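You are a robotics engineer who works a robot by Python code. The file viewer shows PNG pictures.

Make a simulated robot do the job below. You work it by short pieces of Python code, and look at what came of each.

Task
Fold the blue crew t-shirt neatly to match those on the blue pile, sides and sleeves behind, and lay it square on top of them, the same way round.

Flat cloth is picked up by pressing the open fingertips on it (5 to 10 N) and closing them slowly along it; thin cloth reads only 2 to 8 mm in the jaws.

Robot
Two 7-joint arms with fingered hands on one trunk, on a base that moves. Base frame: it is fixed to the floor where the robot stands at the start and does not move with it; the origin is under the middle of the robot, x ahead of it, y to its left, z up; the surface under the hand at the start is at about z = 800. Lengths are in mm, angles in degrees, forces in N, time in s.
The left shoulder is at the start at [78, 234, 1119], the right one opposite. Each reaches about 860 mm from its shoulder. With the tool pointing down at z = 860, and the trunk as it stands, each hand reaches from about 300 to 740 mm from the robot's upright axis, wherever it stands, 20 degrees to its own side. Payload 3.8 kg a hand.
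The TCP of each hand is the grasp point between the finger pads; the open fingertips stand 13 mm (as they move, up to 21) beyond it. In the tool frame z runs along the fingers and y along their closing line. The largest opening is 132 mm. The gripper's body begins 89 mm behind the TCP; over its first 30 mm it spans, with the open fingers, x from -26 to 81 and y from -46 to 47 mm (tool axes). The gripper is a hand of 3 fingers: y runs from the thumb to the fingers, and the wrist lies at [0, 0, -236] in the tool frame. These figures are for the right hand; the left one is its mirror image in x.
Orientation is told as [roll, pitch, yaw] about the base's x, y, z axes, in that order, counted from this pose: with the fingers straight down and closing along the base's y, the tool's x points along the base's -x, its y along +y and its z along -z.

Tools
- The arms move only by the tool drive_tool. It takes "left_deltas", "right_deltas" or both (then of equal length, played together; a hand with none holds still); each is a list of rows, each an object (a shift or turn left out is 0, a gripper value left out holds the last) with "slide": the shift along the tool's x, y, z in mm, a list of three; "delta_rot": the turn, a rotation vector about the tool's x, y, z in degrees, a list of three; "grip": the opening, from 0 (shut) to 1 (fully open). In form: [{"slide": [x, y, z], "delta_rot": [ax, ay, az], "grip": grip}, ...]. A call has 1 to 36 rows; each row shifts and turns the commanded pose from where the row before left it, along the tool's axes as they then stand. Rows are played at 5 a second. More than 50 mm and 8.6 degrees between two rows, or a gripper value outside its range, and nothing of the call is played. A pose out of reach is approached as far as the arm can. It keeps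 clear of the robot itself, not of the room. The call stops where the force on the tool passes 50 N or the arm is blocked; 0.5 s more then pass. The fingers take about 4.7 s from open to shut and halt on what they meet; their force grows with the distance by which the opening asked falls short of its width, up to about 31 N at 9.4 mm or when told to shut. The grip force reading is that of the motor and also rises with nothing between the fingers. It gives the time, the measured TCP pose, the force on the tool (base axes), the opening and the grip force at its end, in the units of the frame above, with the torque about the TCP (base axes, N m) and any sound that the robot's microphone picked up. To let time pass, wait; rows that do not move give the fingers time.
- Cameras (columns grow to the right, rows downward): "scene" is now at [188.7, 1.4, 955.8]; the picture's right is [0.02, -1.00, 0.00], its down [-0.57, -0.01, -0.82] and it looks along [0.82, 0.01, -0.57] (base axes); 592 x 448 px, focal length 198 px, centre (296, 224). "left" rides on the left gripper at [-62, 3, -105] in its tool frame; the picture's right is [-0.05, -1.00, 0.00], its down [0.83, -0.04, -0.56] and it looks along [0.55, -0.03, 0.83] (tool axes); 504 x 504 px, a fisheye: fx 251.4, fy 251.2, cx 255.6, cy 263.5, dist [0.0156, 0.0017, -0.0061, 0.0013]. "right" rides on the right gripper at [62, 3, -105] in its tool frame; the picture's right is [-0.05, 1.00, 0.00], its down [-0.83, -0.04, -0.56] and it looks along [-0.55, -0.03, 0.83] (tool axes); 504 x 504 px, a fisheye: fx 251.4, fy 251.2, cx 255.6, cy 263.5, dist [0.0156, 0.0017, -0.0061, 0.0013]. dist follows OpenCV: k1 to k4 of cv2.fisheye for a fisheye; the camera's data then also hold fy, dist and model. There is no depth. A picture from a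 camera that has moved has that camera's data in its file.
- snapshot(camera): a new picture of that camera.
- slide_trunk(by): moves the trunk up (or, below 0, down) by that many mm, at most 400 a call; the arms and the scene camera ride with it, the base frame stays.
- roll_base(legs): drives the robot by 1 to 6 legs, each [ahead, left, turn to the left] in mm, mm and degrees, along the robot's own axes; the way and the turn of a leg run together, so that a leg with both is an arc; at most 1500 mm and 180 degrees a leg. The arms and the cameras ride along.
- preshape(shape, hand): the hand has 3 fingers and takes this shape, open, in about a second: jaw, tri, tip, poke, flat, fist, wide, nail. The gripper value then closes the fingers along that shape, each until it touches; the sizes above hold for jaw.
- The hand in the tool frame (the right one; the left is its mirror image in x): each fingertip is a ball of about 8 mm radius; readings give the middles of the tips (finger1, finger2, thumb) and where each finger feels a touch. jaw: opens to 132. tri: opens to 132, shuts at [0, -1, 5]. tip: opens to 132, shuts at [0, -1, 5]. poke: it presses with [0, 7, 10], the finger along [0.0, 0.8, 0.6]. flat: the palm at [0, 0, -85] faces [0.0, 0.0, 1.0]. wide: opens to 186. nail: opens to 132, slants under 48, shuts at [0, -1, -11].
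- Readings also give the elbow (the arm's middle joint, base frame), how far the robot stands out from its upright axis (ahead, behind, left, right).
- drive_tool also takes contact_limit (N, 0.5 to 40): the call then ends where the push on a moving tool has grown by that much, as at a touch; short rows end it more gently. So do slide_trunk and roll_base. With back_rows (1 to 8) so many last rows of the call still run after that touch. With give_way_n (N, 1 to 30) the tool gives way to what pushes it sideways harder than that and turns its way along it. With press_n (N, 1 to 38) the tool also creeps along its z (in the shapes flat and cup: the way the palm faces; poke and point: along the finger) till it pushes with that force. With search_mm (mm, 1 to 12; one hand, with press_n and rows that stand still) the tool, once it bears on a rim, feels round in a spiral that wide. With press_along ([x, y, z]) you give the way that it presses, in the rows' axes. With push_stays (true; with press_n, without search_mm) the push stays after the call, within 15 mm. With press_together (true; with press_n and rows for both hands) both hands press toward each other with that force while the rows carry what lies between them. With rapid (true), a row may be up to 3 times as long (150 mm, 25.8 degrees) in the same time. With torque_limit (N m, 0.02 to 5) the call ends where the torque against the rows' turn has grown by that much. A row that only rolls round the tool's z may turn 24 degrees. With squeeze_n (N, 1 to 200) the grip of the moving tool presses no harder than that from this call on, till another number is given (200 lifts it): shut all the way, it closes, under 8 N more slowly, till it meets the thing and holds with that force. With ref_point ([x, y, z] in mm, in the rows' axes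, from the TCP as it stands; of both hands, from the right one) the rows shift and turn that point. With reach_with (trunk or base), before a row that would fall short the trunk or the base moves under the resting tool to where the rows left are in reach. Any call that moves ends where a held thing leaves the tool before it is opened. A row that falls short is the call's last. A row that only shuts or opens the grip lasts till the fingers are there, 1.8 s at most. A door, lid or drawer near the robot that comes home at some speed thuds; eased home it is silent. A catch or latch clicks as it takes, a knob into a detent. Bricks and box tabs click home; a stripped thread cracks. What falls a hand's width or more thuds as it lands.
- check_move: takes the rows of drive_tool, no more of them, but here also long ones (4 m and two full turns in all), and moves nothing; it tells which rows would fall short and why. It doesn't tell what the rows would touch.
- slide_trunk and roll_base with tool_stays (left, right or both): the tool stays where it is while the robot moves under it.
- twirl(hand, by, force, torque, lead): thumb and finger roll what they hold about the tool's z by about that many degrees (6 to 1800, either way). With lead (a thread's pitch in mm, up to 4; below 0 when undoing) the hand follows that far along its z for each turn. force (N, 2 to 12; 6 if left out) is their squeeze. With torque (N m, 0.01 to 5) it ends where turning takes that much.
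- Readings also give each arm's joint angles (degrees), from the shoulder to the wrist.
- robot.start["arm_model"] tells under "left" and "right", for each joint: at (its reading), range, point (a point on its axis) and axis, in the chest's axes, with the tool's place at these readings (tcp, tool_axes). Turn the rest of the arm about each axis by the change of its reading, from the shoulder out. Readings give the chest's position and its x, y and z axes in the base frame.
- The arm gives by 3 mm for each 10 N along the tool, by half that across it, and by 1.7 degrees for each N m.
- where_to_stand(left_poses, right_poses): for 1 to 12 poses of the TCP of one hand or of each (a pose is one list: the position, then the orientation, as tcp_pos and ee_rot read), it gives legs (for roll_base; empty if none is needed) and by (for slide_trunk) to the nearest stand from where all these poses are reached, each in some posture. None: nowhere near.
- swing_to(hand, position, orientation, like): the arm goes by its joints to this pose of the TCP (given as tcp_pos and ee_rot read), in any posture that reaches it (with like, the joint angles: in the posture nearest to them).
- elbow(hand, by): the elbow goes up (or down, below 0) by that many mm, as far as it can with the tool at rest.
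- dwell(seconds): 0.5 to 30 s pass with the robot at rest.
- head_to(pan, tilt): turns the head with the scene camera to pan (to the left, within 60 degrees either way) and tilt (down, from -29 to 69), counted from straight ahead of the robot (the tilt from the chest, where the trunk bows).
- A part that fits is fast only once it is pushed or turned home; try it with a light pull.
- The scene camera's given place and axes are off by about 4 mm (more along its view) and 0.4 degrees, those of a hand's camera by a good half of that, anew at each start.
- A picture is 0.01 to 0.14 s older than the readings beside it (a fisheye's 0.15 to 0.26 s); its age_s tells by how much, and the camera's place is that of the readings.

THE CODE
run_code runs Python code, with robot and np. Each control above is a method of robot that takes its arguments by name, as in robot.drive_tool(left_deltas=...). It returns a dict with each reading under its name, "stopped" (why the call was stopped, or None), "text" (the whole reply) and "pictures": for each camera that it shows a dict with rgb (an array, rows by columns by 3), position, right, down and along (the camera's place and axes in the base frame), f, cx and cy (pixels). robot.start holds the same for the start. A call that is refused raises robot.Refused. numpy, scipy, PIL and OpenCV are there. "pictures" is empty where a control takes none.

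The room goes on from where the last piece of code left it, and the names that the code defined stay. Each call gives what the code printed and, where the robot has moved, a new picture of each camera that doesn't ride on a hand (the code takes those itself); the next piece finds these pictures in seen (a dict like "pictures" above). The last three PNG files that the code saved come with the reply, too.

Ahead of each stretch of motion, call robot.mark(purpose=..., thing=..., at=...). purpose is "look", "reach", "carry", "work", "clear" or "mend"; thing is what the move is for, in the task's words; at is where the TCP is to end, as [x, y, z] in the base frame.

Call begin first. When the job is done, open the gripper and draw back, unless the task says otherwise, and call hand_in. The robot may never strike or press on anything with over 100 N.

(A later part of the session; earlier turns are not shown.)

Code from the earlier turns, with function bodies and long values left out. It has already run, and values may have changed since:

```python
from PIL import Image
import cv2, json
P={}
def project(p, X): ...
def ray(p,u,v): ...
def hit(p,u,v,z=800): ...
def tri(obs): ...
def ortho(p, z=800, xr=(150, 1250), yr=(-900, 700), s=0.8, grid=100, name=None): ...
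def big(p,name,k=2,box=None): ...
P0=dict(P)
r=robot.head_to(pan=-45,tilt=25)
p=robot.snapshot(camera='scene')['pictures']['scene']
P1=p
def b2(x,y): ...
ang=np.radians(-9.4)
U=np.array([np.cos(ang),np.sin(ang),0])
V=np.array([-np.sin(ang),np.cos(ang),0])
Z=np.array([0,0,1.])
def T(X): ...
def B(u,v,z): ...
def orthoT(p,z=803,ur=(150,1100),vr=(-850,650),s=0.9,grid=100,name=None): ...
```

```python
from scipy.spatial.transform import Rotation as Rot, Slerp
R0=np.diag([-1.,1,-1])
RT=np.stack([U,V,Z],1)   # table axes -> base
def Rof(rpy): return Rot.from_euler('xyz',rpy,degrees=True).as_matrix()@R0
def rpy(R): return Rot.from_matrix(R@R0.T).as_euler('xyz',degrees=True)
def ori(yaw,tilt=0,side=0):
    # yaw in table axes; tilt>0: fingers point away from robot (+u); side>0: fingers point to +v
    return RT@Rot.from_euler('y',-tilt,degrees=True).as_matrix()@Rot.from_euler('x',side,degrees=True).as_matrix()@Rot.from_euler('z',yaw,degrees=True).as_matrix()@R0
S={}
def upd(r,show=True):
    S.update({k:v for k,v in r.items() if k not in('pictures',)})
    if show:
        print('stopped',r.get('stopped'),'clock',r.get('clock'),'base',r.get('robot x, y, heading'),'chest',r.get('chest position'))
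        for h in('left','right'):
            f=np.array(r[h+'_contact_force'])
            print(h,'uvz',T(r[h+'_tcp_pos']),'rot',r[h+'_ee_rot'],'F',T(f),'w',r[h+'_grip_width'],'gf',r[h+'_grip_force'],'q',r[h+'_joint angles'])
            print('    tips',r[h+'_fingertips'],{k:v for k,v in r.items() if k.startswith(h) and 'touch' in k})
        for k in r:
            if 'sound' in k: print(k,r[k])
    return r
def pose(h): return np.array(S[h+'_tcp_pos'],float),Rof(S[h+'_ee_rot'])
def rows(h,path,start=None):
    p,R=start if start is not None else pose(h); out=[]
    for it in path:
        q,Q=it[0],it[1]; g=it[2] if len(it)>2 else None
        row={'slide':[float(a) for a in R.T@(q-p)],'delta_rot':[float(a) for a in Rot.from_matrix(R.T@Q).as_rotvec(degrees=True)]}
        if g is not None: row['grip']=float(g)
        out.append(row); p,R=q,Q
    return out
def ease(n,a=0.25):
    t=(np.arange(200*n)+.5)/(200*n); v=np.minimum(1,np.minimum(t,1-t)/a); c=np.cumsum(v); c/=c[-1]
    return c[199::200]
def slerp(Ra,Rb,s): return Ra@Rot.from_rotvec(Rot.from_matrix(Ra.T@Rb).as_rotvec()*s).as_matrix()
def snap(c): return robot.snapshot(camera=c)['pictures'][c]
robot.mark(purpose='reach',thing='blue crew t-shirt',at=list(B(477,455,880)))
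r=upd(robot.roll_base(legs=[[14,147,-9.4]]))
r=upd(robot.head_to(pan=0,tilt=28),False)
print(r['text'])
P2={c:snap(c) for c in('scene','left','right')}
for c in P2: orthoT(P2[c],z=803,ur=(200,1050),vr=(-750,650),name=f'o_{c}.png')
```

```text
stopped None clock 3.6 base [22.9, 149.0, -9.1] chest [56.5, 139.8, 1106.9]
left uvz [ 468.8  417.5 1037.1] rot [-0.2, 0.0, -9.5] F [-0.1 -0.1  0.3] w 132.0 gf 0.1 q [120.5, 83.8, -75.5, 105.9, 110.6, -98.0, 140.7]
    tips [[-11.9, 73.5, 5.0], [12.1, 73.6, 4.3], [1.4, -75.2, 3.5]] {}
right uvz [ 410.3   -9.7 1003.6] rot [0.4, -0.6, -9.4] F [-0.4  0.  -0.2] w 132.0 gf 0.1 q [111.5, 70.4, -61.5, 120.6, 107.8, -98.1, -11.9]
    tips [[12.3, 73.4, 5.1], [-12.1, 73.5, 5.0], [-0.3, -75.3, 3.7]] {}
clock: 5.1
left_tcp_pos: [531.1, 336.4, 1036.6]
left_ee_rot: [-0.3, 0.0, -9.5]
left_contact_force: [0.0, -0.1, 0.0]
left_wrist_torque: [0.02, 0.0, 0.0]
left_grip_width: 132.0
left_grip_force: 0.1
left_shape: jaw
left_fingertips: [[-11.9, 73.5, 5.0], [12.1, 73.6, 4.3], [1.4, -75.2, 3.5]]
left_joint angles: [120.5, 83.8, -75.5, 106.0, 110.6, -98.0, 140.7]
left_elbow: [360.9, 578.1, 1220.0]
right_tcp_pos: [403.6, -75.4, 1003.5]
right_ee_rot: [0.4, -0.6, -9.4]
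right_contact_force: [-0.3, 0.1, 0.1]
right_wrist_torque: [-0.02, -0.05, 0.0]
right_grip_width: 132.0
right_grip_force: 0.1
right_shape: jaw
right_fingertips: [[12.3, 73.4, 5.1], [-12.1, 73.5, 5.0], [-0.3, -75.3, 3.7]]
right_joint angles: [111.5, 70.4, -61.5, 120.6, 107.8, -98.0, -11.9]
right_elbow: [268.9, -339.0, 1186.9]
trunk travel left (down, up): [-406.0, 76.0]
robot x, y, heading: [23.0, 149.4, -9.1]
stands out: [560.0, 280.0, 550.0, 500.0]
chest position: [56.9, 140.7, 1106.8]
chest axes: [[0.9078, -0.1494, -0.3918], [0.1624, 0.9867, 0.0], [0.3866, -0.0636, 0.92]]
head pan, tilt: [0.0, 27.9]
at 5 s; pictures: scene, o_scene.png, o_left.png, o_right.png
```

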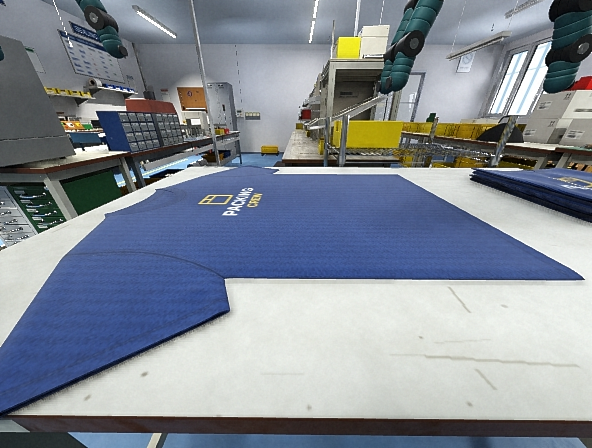

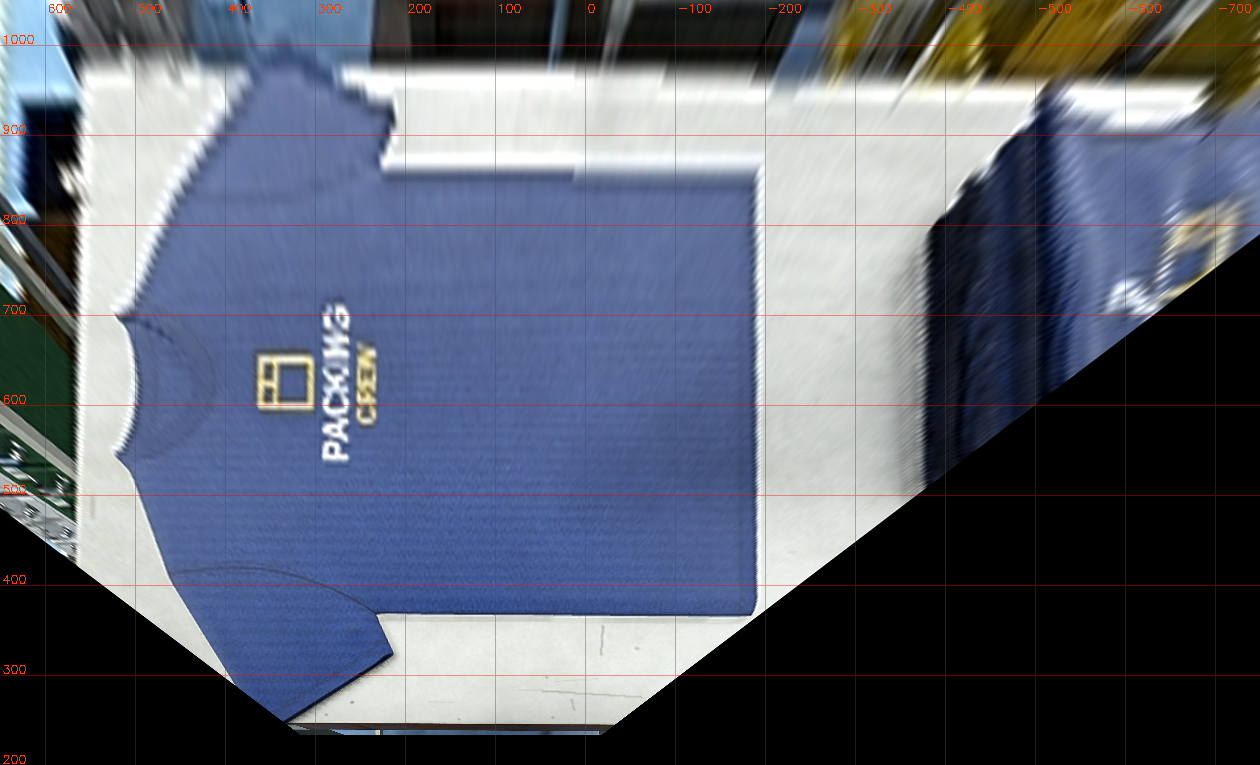

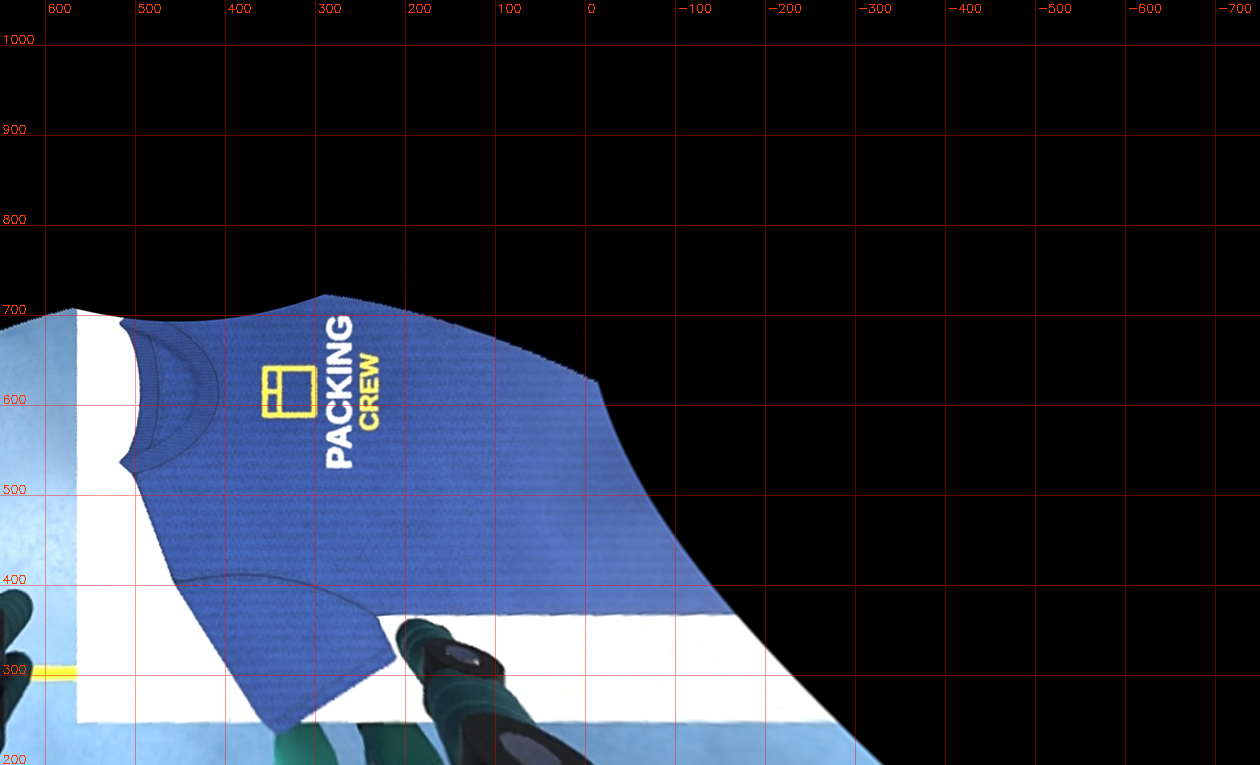

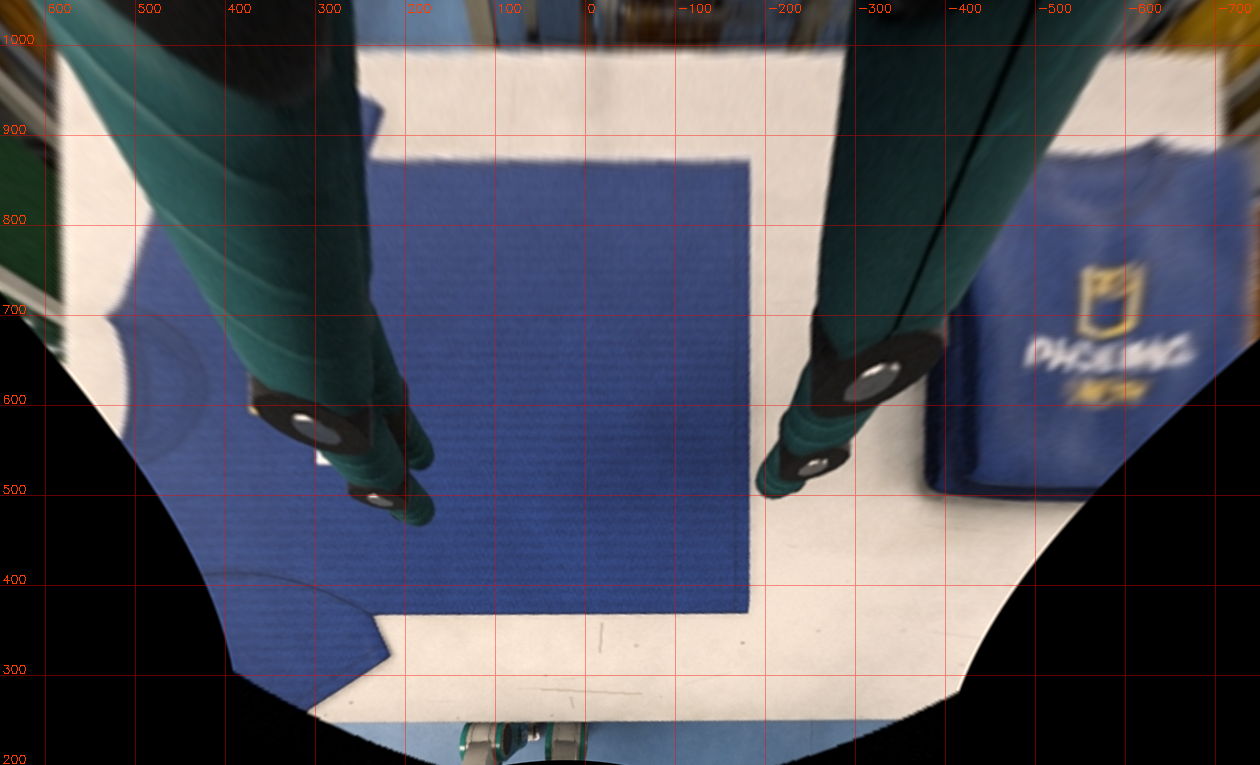

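```python
def chk(L,Rr):
    try:
        kw={}
        if L: kw['left_deltas']=rows('left',L)
        if Rr: kw['right_deltas']=rows('right',Rr)
        r=robot.check_move(**kw); print(r['text'])
    except robot.Refused as e: print('refused',e)
def seq(v):
    return [(B(477,v,850),ori(-90)),(B(477,v,815),ori(-90)),(B(540,v,930),ori(-90)),(B(630,v,1075),ori(-90,10)),(B(500,v,950),ori(-90,15)),(B(365,v,825),ori(-90,20)),(B(365,v,880),ori(-90,10)),
    (B(620,v,860),ori(-90)),(B(620,v,815),ori(-90)),(B(540,v,990),ori(-90)),(B(400,v,1075),ori(-90)),(B(500,v,930),ori(-90,-10)),(B(595,v,825),ori(-90,-20))]
chk(seq(455),seq(-160))
```

```text
left hand would fall short: row 6 (row 6: joint 4 at its end (1 is at the shoulder); short by 13.0 mm and 1.0 degrees; another posture of the arm reaches the last pose; with reach_with the robot looks for a place from which the rows are in reach)
right hand would fall short: row 6 (row 6: joint 4 at its end (1 is at the shoulder); short by 13.0 mm and 1.0 degrees; another posture of the arm reaches the last pose; with reach_with the robot looks for a place from which the rows are in reach)
left fingertips at the last pose, as now bent (base frame): [[726.0, 329.0, 795.0], [730.0, 352.0, 795.0], [590.0, 363.0, 847.0]]
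right fingertips at the last pose, as now bent (base frame): [[630.0, -255.0, 795.0], [626.0, -279.0, 795.0], [490.0, -244.0, 847.0]]
at 5 s; pictures: scene
```

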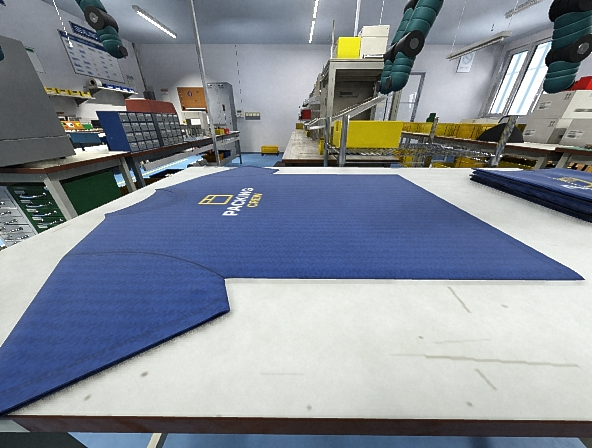

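```python
def line(h,p1,R1,n,g=None,g0=None,start=None):
    p0,Ra=start if start is not None else pose(h); out=[]
    for s in ease(n):
        out.append((p0+(p1-p0)*s,slerp(Ra,R1,s),g))
    return out
def go(L=None,Rr=None,show=True,**kw):
    if L: kw['left_deltas']=rows('left',L)
    if Rr: kw['right_deltas']=rows('right',Rr)
    return upd(robot.drive_tool(**kw),show)
robot.mark(purpose='reach',thing='blue crew t-shirt',at=list(B(476,455,815)))
r=go(line('left',B(476,455,838),ori(-90),15,0.45),line('right',B(476,-160,838),ori(-90),15,0.45))
P3={c:snap(c) for c in('scene','left','right')}
def pair(Pp,name='hands.png',k=1.5):
    im=np.hstack([Pp['left']['rgb'],Pp['right']['rgb']]); Image.fromarray(im).resize((int(im.shape[1]*k),int(im.shape[0]*k)),Image.LANCZOS).save(name)
pair(P3)
orthoT(P3['left'],z=803,ur=(350,620),vr=(350,600),s=3,grid=25,name='a.png')
orthoT(P3['right'],z=803,ur=(350,620),vr=(-300,-50),s=3,grid=25,name='b.png')
```

```text
stopped None clock 8.5 base [23.1, 149.4, -9.1] chest [57.0, 140.7, 1106.4]
left uvz [475.8 455.1 838.5] rot [-0.2, -0.1, -99.3] F [0.  0.  0.2] w 59.1 gf 0.0 q [96.2, 83.7, -80.0, 109.7, 93.3, -75.8, 47.8]
    tips [[-12.2, 37.8, 6.0], [11.8, 38.0, 6.4], [0.0, -38.8, 3.6]] {}
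right uvz [ 475.7 -160.1  838.2] rot [0.0, -0.2, -99.3] F [-0.1  0.4  0.2] w 59.4 gf 0.0 q [90.0, 83.4, -72.1, 109.9, 91.4, -78.8, 47.9]
    tips [[11.7, 35.8, 5.3], [-12.2, 37.0, 5.1], [0.2, -39.4, 4.1]] {}
at 8 s; pictures: scene, hands.png, a.png, b.png
```

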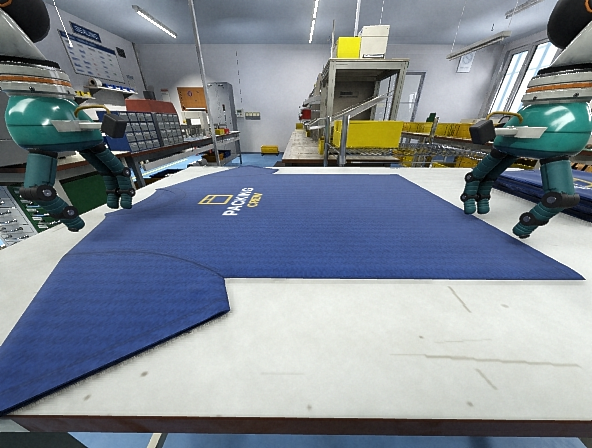

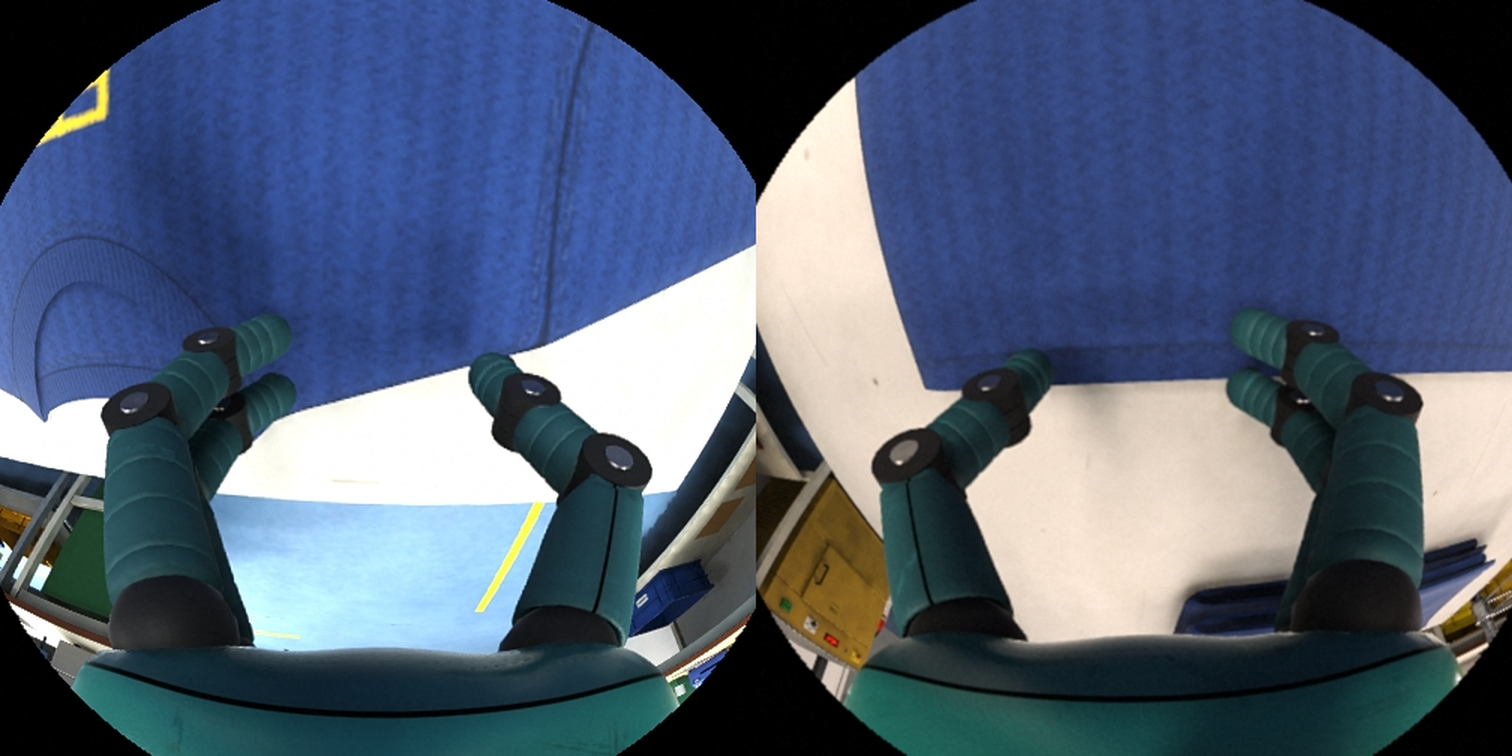

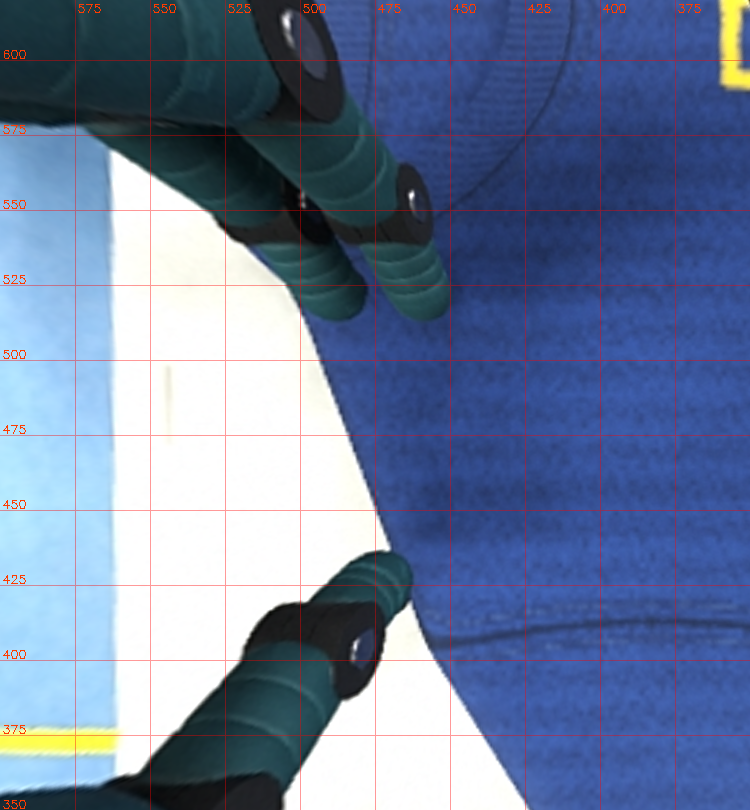

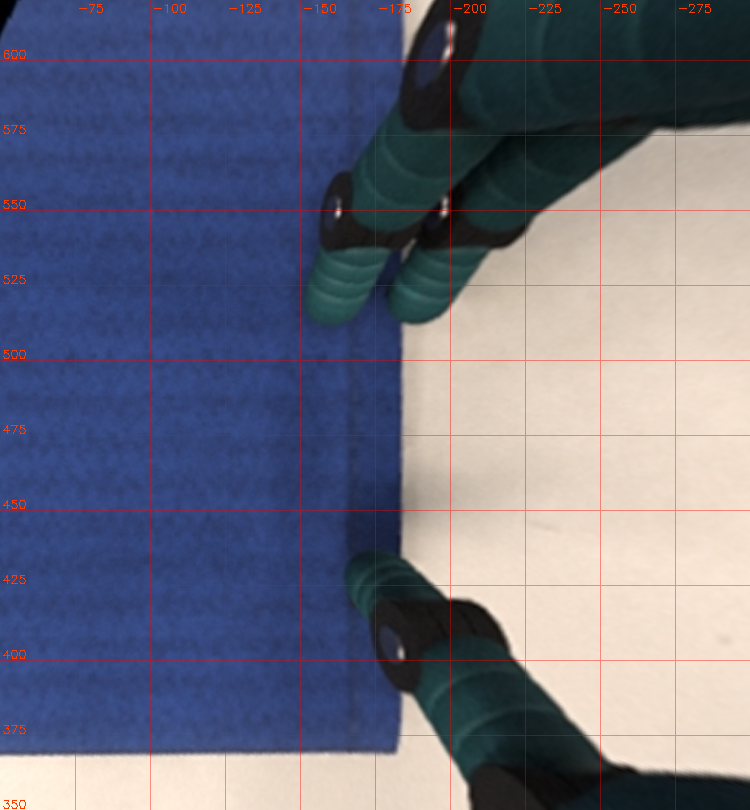

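```python
L=line('left',B(476,452,820),ori(-90),3); Rr=line('right',B(476,-160,820),ori(-90),3)
L+= [L[-1]]*6; Rr+=[Rr[-1]]*6
r=go(L,Rr,press_n=7)
print(r['text'])
```

```text
stopped None clock 10.8 base [23.0, 149.4, -9.1] chest [55.9, 141.0, 1106.6]
left uvz [475.6 452.2 816. ] rot [0.6, -0.1, -99.2] F [-0.8  0.5  6.7] w 59.4 gf 0.1 q [93.7, 82.4, -80.5, 109.7, 90.3, -73.0, 49.2]
    tips [[-11.8, 37.4, 5.2], [12.7, 37.3, 4.9], [0.0, -38.8, 3.6]] {}
right uvz [ 476.1 -160.   821. ] rot [0.6, -0.1, -99.3] F [-1.6 -0.7  7.3] w 59.1 gf 0.1 q [88.0, 82.5, -72.4, 109.6, 89.2, -76.7, 48.3]
    tips [[12.5, 38.3, 5.7], [-11.9, 37.2, 6.1], [0.2, -39.4, 4.1]] {}
clock: 10.8
left_tcp_pos: [543.1, 368.4, 816.0]
left_ee_rot: [0.6, -0.1, -99.2]
left_contact_force: [-0.7, 0.6, 6.7]
left_mean force: [-0.55, 1.05, 8.3]
left_wrist_torque: [0.01, 0.0, 0.01]
left_grip_width: 59.4
left_grip_force: 0.1
left_shape: jaw
left_fingertips: [[-11.8, 37.4, 5.2], [12.7, 37.3, 4.9], [0.0, -38.8, 3.6]]
left_joint angles: [93.7, 82.4, -80.5, 109.7, 90.3, -73.0, 49.2]
left_elbow: [366.9, 596.9, 1136.0]
right_tcp_pos: [443.6, -235.6, 821.0]
right_ee_rot: [0.6, -0.1, -99.3]
right_contact_force: [-1.7, -0.4, 7.3]
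right_mean force: [-1.29, -0.48, 8.95]
right_wrist_torque: [-0.11, -0.25, -0.03]
right_grip_width: 59.1
right_grip_force: 0.1
right_shape: jaw
right_fingertips: [[12.5, 38.3, 5.7], [-11.9, 37.2, 6.1], [0.2, -39.4, 4.1]]
right_joint angles: [88.0, 82.5, -72.4, 109.6, 89.2, -76.7, 48.3]
right_elbow: [198.1, -394.0, 1123.9]
left joints allow a turn about the tool's z of: [220.0, -120.0]
right joints allow a turn about the tool's z of: [120.0, -220.0]
trunk travel left (down, up): [-406.0, 76.0]
robot x, y, heading: [23.0, 149.4, -9.1]
stands out: [540.0, 280.0, 580.0, 580.0]
chest position: [55.9, 141.0, 1106.6]
chest axes: [[0.9079, -0.1494, -0.3916], [0.1624, 0.9867, 0.0], [0.3864, -0.0636, 0.9202]]
head pan, tilt: [0.0, 27.9]
at 11 s; pictures: scene
```

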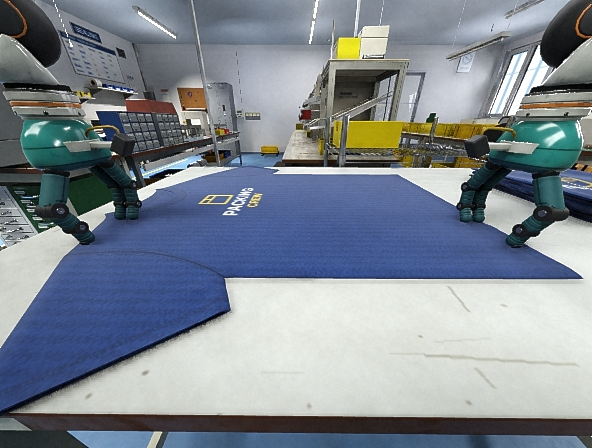

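```python
robot.mark(purpose='work',thing='blue crew t-shirt: pinch the near fold line',at=list(B(476,452,816)))
gs=list(np.linspace(0.45,0,14)[1:])
Ld=[{'grip':0.45}]*2+[{'grip':float(g)} for g in gs]+[{'grip':0.0}]*3
pR,RR=pose('right')
Rt=Rot.from_rotvec(-np.radians(1.5)*V).as_matrix()@RR
Rd=rows('right',[(pR,Rt,0.45)])+[{'grip':0.45}]+[{'grip':float(g)} for g in gs]+[{'grip':0.0}]*3
r=upd(robot.drive_tool(left_deltas=Ld,right_deltas=Rd,press_n=7))
print(r['text'])
P4={c:snap(c) for c in('scene','left','right')}
pair(P4); big(P4['scene'],'a.png',2)
```

```text
stopped None clock 18.2 base [23.0, 149.4, -9.1] chest [56.3, 140.9, 1106.6]
left uvz [477.  451.2 813.8] rot [0.6, -0.2, -99.3] F [-0.6 -1.   9.4] w 11.1 gf 31.2 q [93.3, 82.1, -80.2, 109.4, 90.1, -73.0, 49.1]
    tips [[-11.6, 8.7, 3.1], [12.6, 9.1, 3.1], [0.1, -8.7, 0.9]] {}
right uvz [ 477.3 -159.5  818.4] rot [2.0, 0.4, -99.4] F [1.4 0.  7. ] w 10.5 gf 30.3 q [87.0, 83.1, -72.0, 110.6, 88.0, -75.1, 48.9]
    tips [[12.1, 7.5, 2.2], [-11.7, 9.8, 2.7], [0.0, -8.4, 0.3]] {}
clock: 18.2
left_tcp_pos: [544.3, 367.2, 813.8]
left_ee_rot: [0.6, -0.2, -99.3]
left_contact_force: [-0.8, -0.9, 9.4]
left_mean force: [0.33, 0.09, 6.72]
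left_wrist_torque: [-0.03, -0.05, -0.01]
left_grip_width: 11.1
left_grip_force: 31.2
left_shape: jaw
left_fingertips: [[-11.6, 8.7, 3.1], [12.6, 9.1, 3.1], [0.1, -8.7, 0.9]]
left_joint angles: [93.3, 82.1, -80.2, 109.4, 90.1, -73.0, 49.1]
left_elbow: [368.2, 596.1, 1134.1]
right_tcp_pos: [444.8, -235.3, 818.4]
right_ee_rot: [2.0, 0.4, -99.4]
right_contact_force: [1.4, -0.2, 7.0]
right_mean force: [0.17, 0.14, 6.64]
right_wrist_torque: [-0.03, -0.09, 0.0]
right_grip_width: 10.5
right_grip_force: 30.3
right_shape: jaw
right_fingertips: [[12.1, 7.5, 2.2], [-11.7, 9.8, 2.7], [0.0, -8.4, 0.3]]
right_joint angles: [87.0, 83.1, -72.0, 110.6, 88.0, -75.1, 48.9]
right_elbow: [193.8, -395.9, 1124.0]
left joints allow a turn about the tool's z of: [220.0, -120.0]
right joints allow a turn about the tool's z of: [120.0, -220.0]
trunk travel left (down, up): [-406.0, 76.0]
robot x, y, heading: [23.0, 149.4, -9.1]
stands out: [530.0, 280.0, 580.0, 580.0]
chest position: [56.3, 140.9, 1106.6]
chest axes: [[0.9078, -0.1494, -0.3918], [0.1624, 0.9867, 0.0], [0.3866, -0.0637, 0.92]]
head pan, tilt: [0.0, 27.9]
at 18 s; pictures: scene, hands.png, a.png
```

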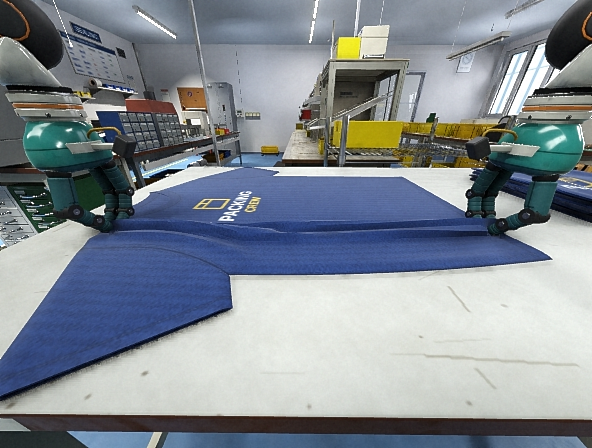

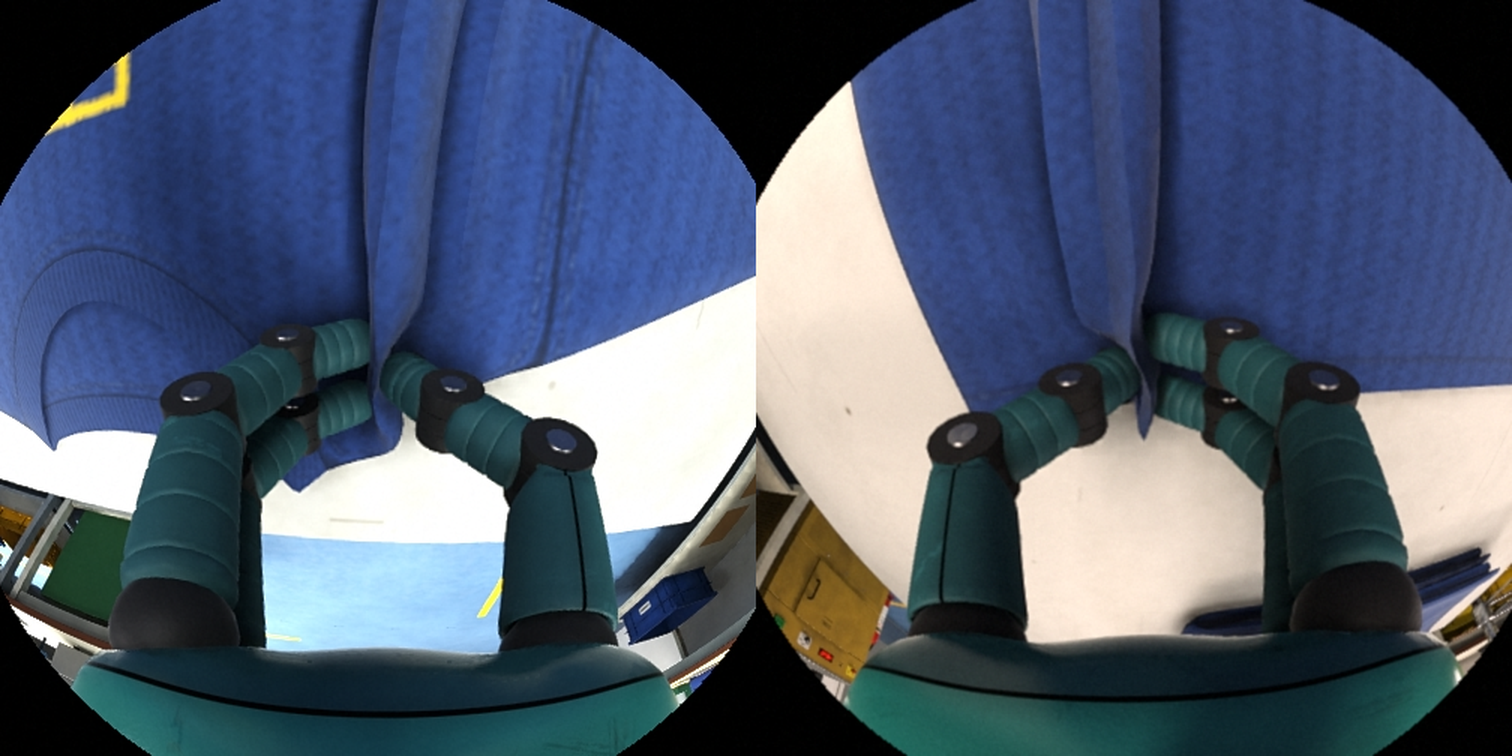

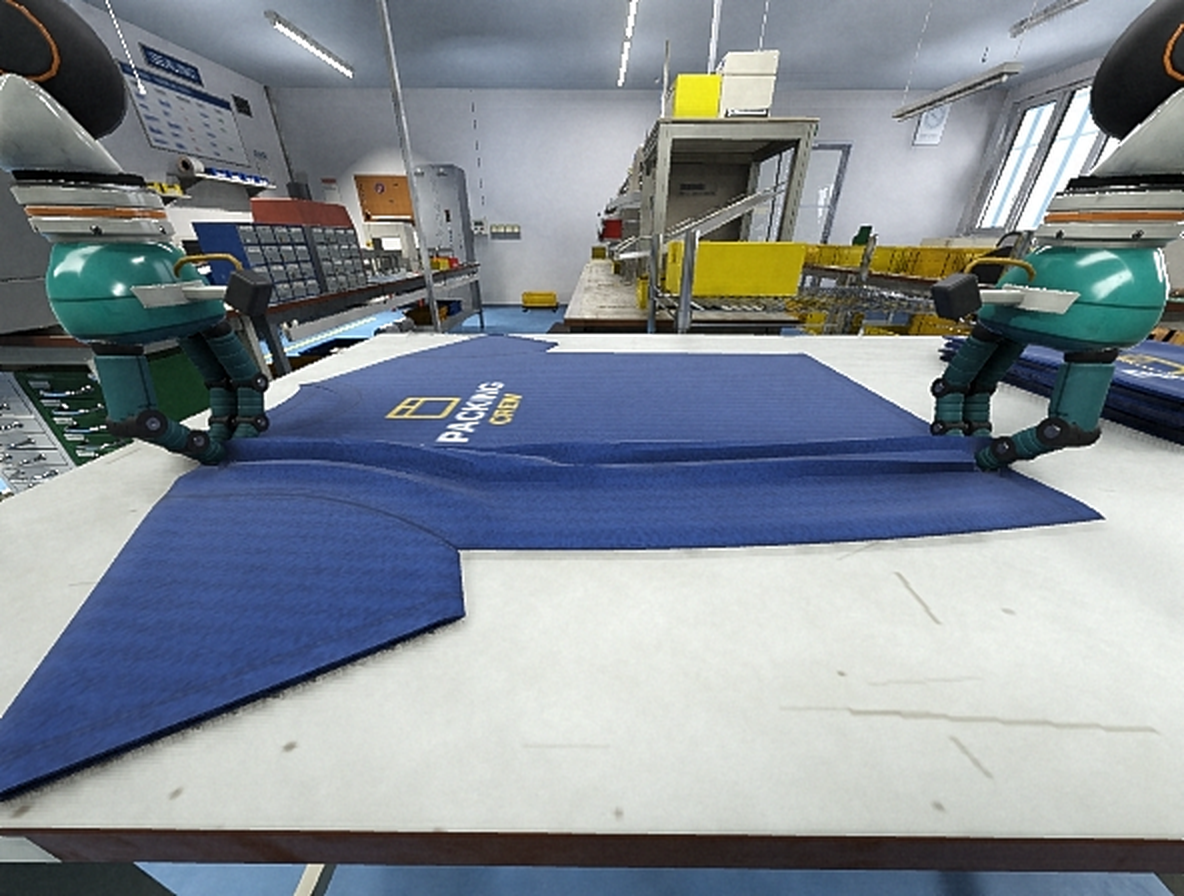

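```python
robot.mark(purpose='work',thing='blue crew t-shirt: fold the near side behind',at=list(B(630,455,1075)))
r=go(line('left',B(535,454,925),ori(-90,3),8),line('right',B(535,-162,929),ori(-90,3),8))
P5={c:snap(c) for c in('scene','left','right')}
pair(P5); big(P5['scene'],'a.png',2)
```

```text
stopped None clock 20.3 base [23.0, 149.4, -9.1] chest [56.8, 140.8, 1107.2]
left uvz [535.1 453.2 921.1] rot [2.5, 0.1, -99.7] F [-0.1 -0.6 -0.4] w 11.1 gf 31.3 q [104.2, 79.5, -75.5, 97.6, 97.5, -85.5, 41.6]
    tips [[-11.6, 8.7, 3.1], [12.6, 9.1, 3.1], [0.1, -8.7, 0.9]] {}
right uvz [ 534.6 -161.8  925.6] rot [2.5, -0.5, -99.8] F [-0.2  0.9 -0.5] w 9.9 gf 31.0 q [98.1, 79.0, -66.3, 97.5, 94.8, -90.0, 42.2]
    tips [[12.1, 7.5, 2.2], [-11.7, 9.8, 2.7], [0.0, -8.4, 0.3]] {}
at 20 s; pictures: scene, hands.png, a.png
```

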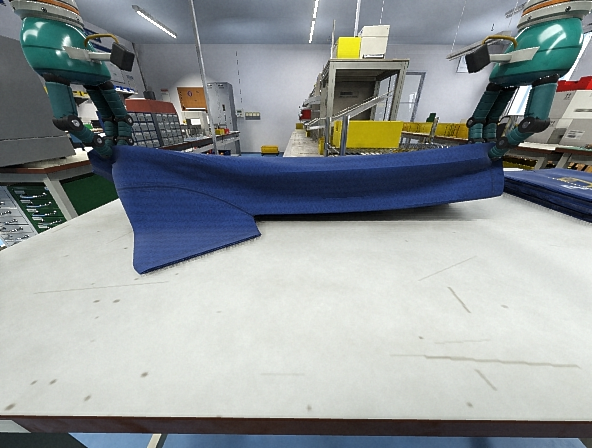

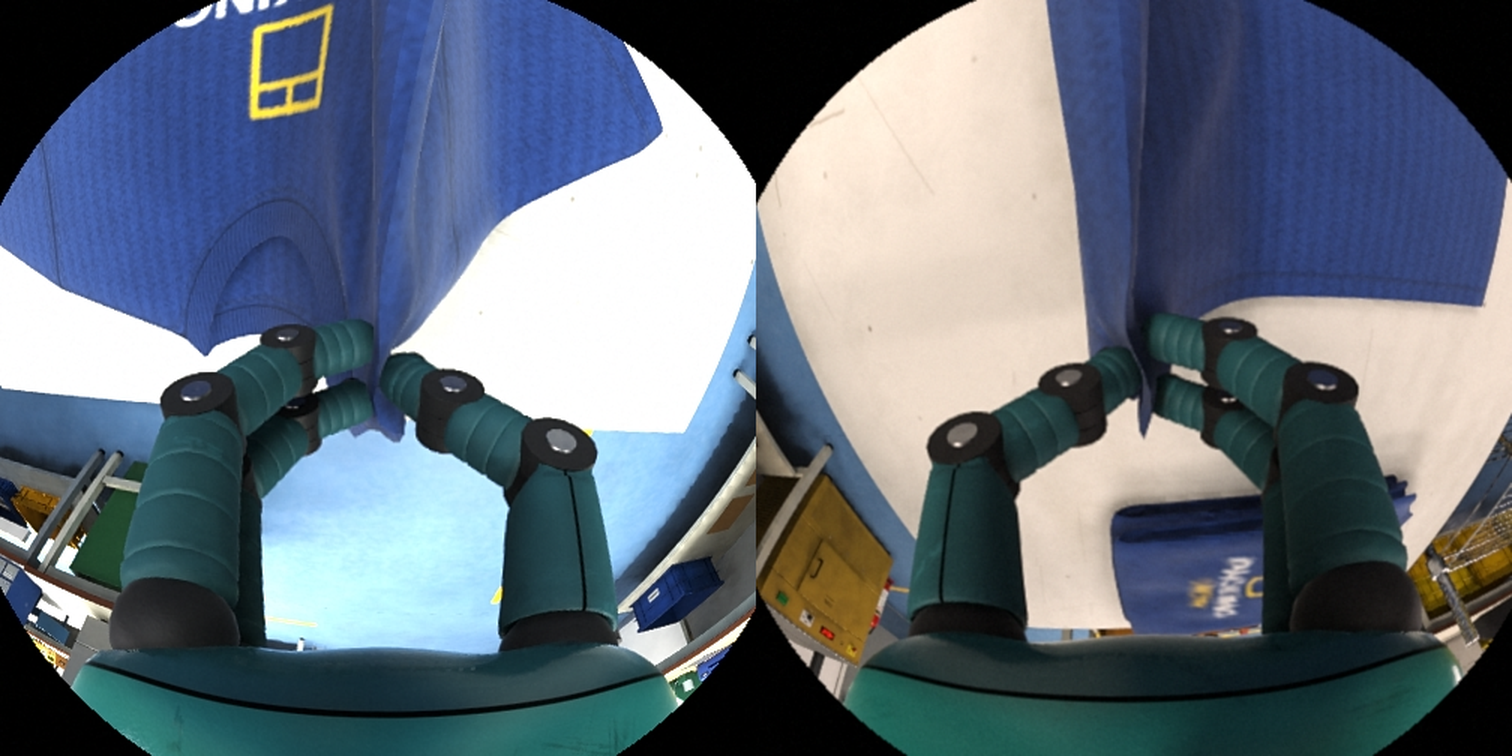

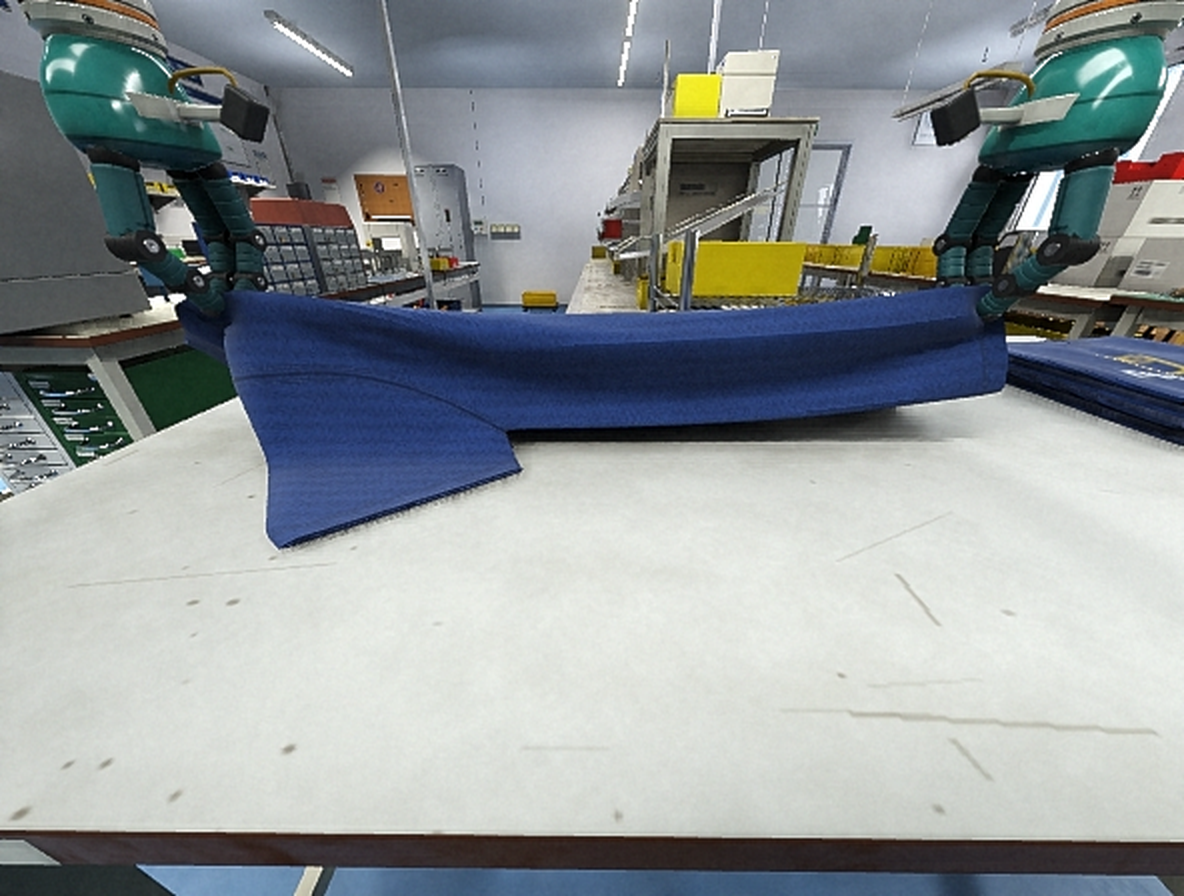

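```python
r=go(line('left',B(630,457,1056),ori(-90,10),9),line('right',B(630,-166,1060),ori(-90,10),9))
P6={c:snap(c) for c in('scene','left','right')}
pair(P6); big(P6['scene'],'a.png',2)
```

```text
stopped None clock 23.6 base [23.0, 149.4, -9.1] chest [56.8, 140.9, 1107.5]
left uvz [ 629.6  456.7 1056.1] rot [10.2, 0.3, -99.4] F [-0.1 -1.4 -0.8] w 10.8 gf 31.0 q [117.1, 68.4, -70.5, 70.2, 94.4, -96.9, 29.0]
    tips [[-11.6, 8.7, 3.1], [12.6, 9.1, 3.1], [0.1, -8.7, 0.9]] {}
right uvz [ 630.7 -167.  1058.9] rot [10.0, 0.1, -99.3] F [-0.1  1.8 -0.5] w 9.9 gf 30.5 q [113.9, 67.8, -64.2, 68.7, 91.3, -99.9, 27.5]
    tips [[12.1, 7.5, 2.2], [-11.7, 9.8, 2.7], [0.0, -8.4, 0.3]] {}
at 24 s; pictures: scene, hands.png, a.png
```

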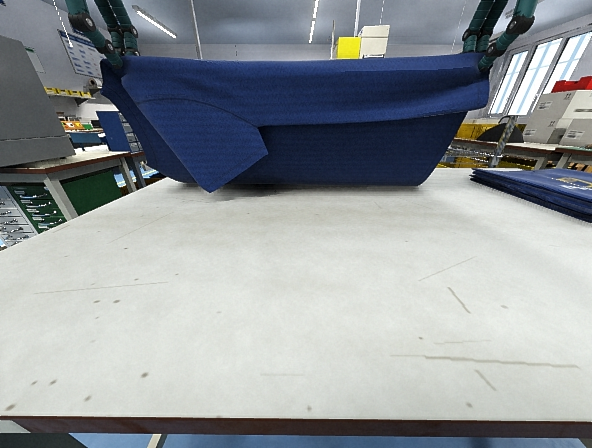

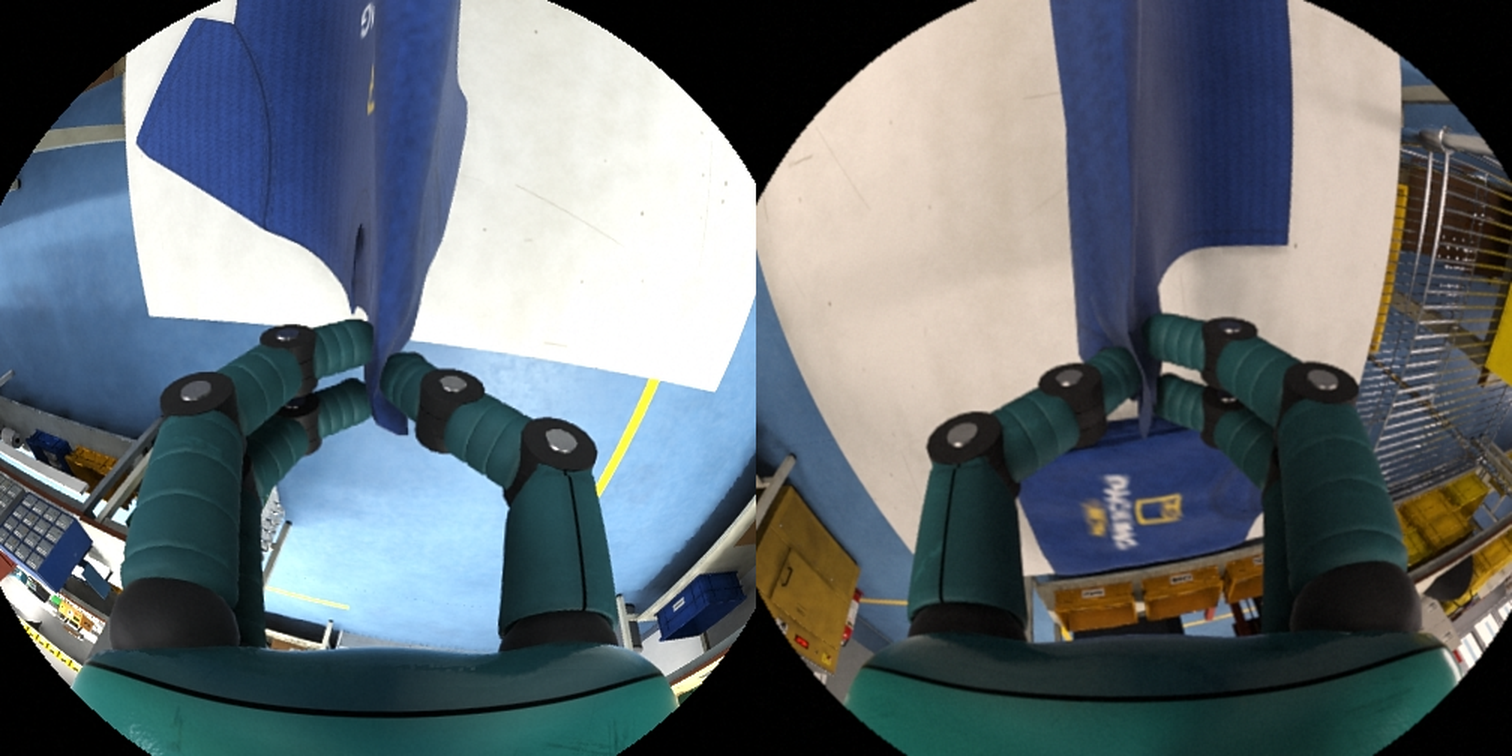

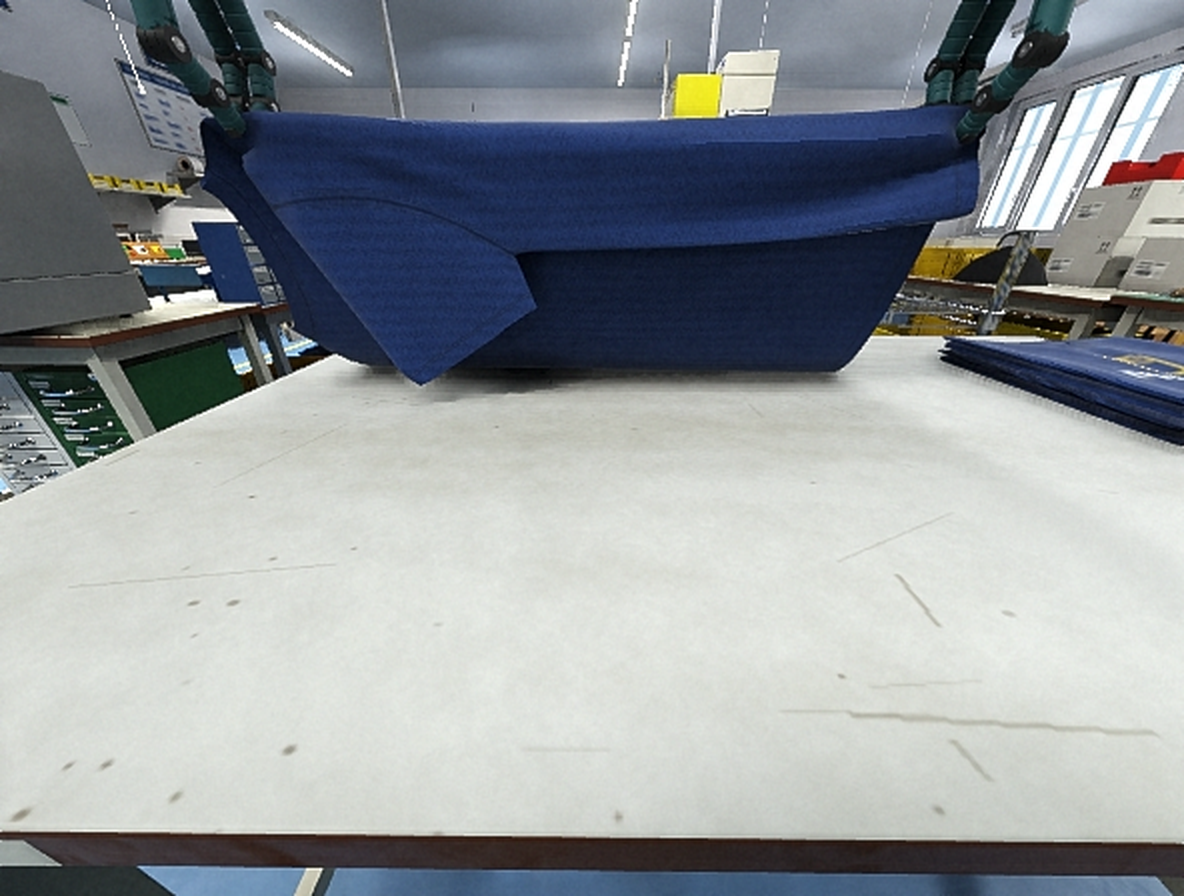

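```python
robot.mark(purpose='work',thing='blue crew t-shirt: fold the near side behind',at=list(B(380,457,823)))
r=go(line('left',B(470,458,885),ori(-90,15),13),line('right',B(470,-167,889),ori(-90,15),13))
P7={c:snap(c) for c in('scene','left','right')}
pair(P7); big(P7['scene'],'a.png',2)
```

```text
stopped None clock 26.8 base [23.0, 149.4, -9.1] chest [57.2, 140.7, 1105.9]
left uvz [469.3 458.2 885.1] rot [14.8, 0.2, -99.2] F [-0.  -1.8 -0.4] w 10.8 gf 31.0 q [95.8, 94.4, -75.1, 125.3, 83.1, -70.0, 56.9]
    tips [[-11.6, 8.7, 3.1], [12.6, 9.1, 3.1], [0.1, -8.7, 0.9]] {}
right uvz [ 469.2 -167.   889.2] rot [14.9, -0.2, -99.3] F [ 0.   1.6 -0.5] w 9.9 gf 30.9 q [89.0, 95.1, -66.7, 125.0, 83.6, -71.8, 55.1]
    tips [[12.1, 7.5, 2.2], [-11.7, 9.8, 2.7], [0.0, -8.4, 0.3]] {}
at 27 s; pictures: scene, hands.png, a.png
```

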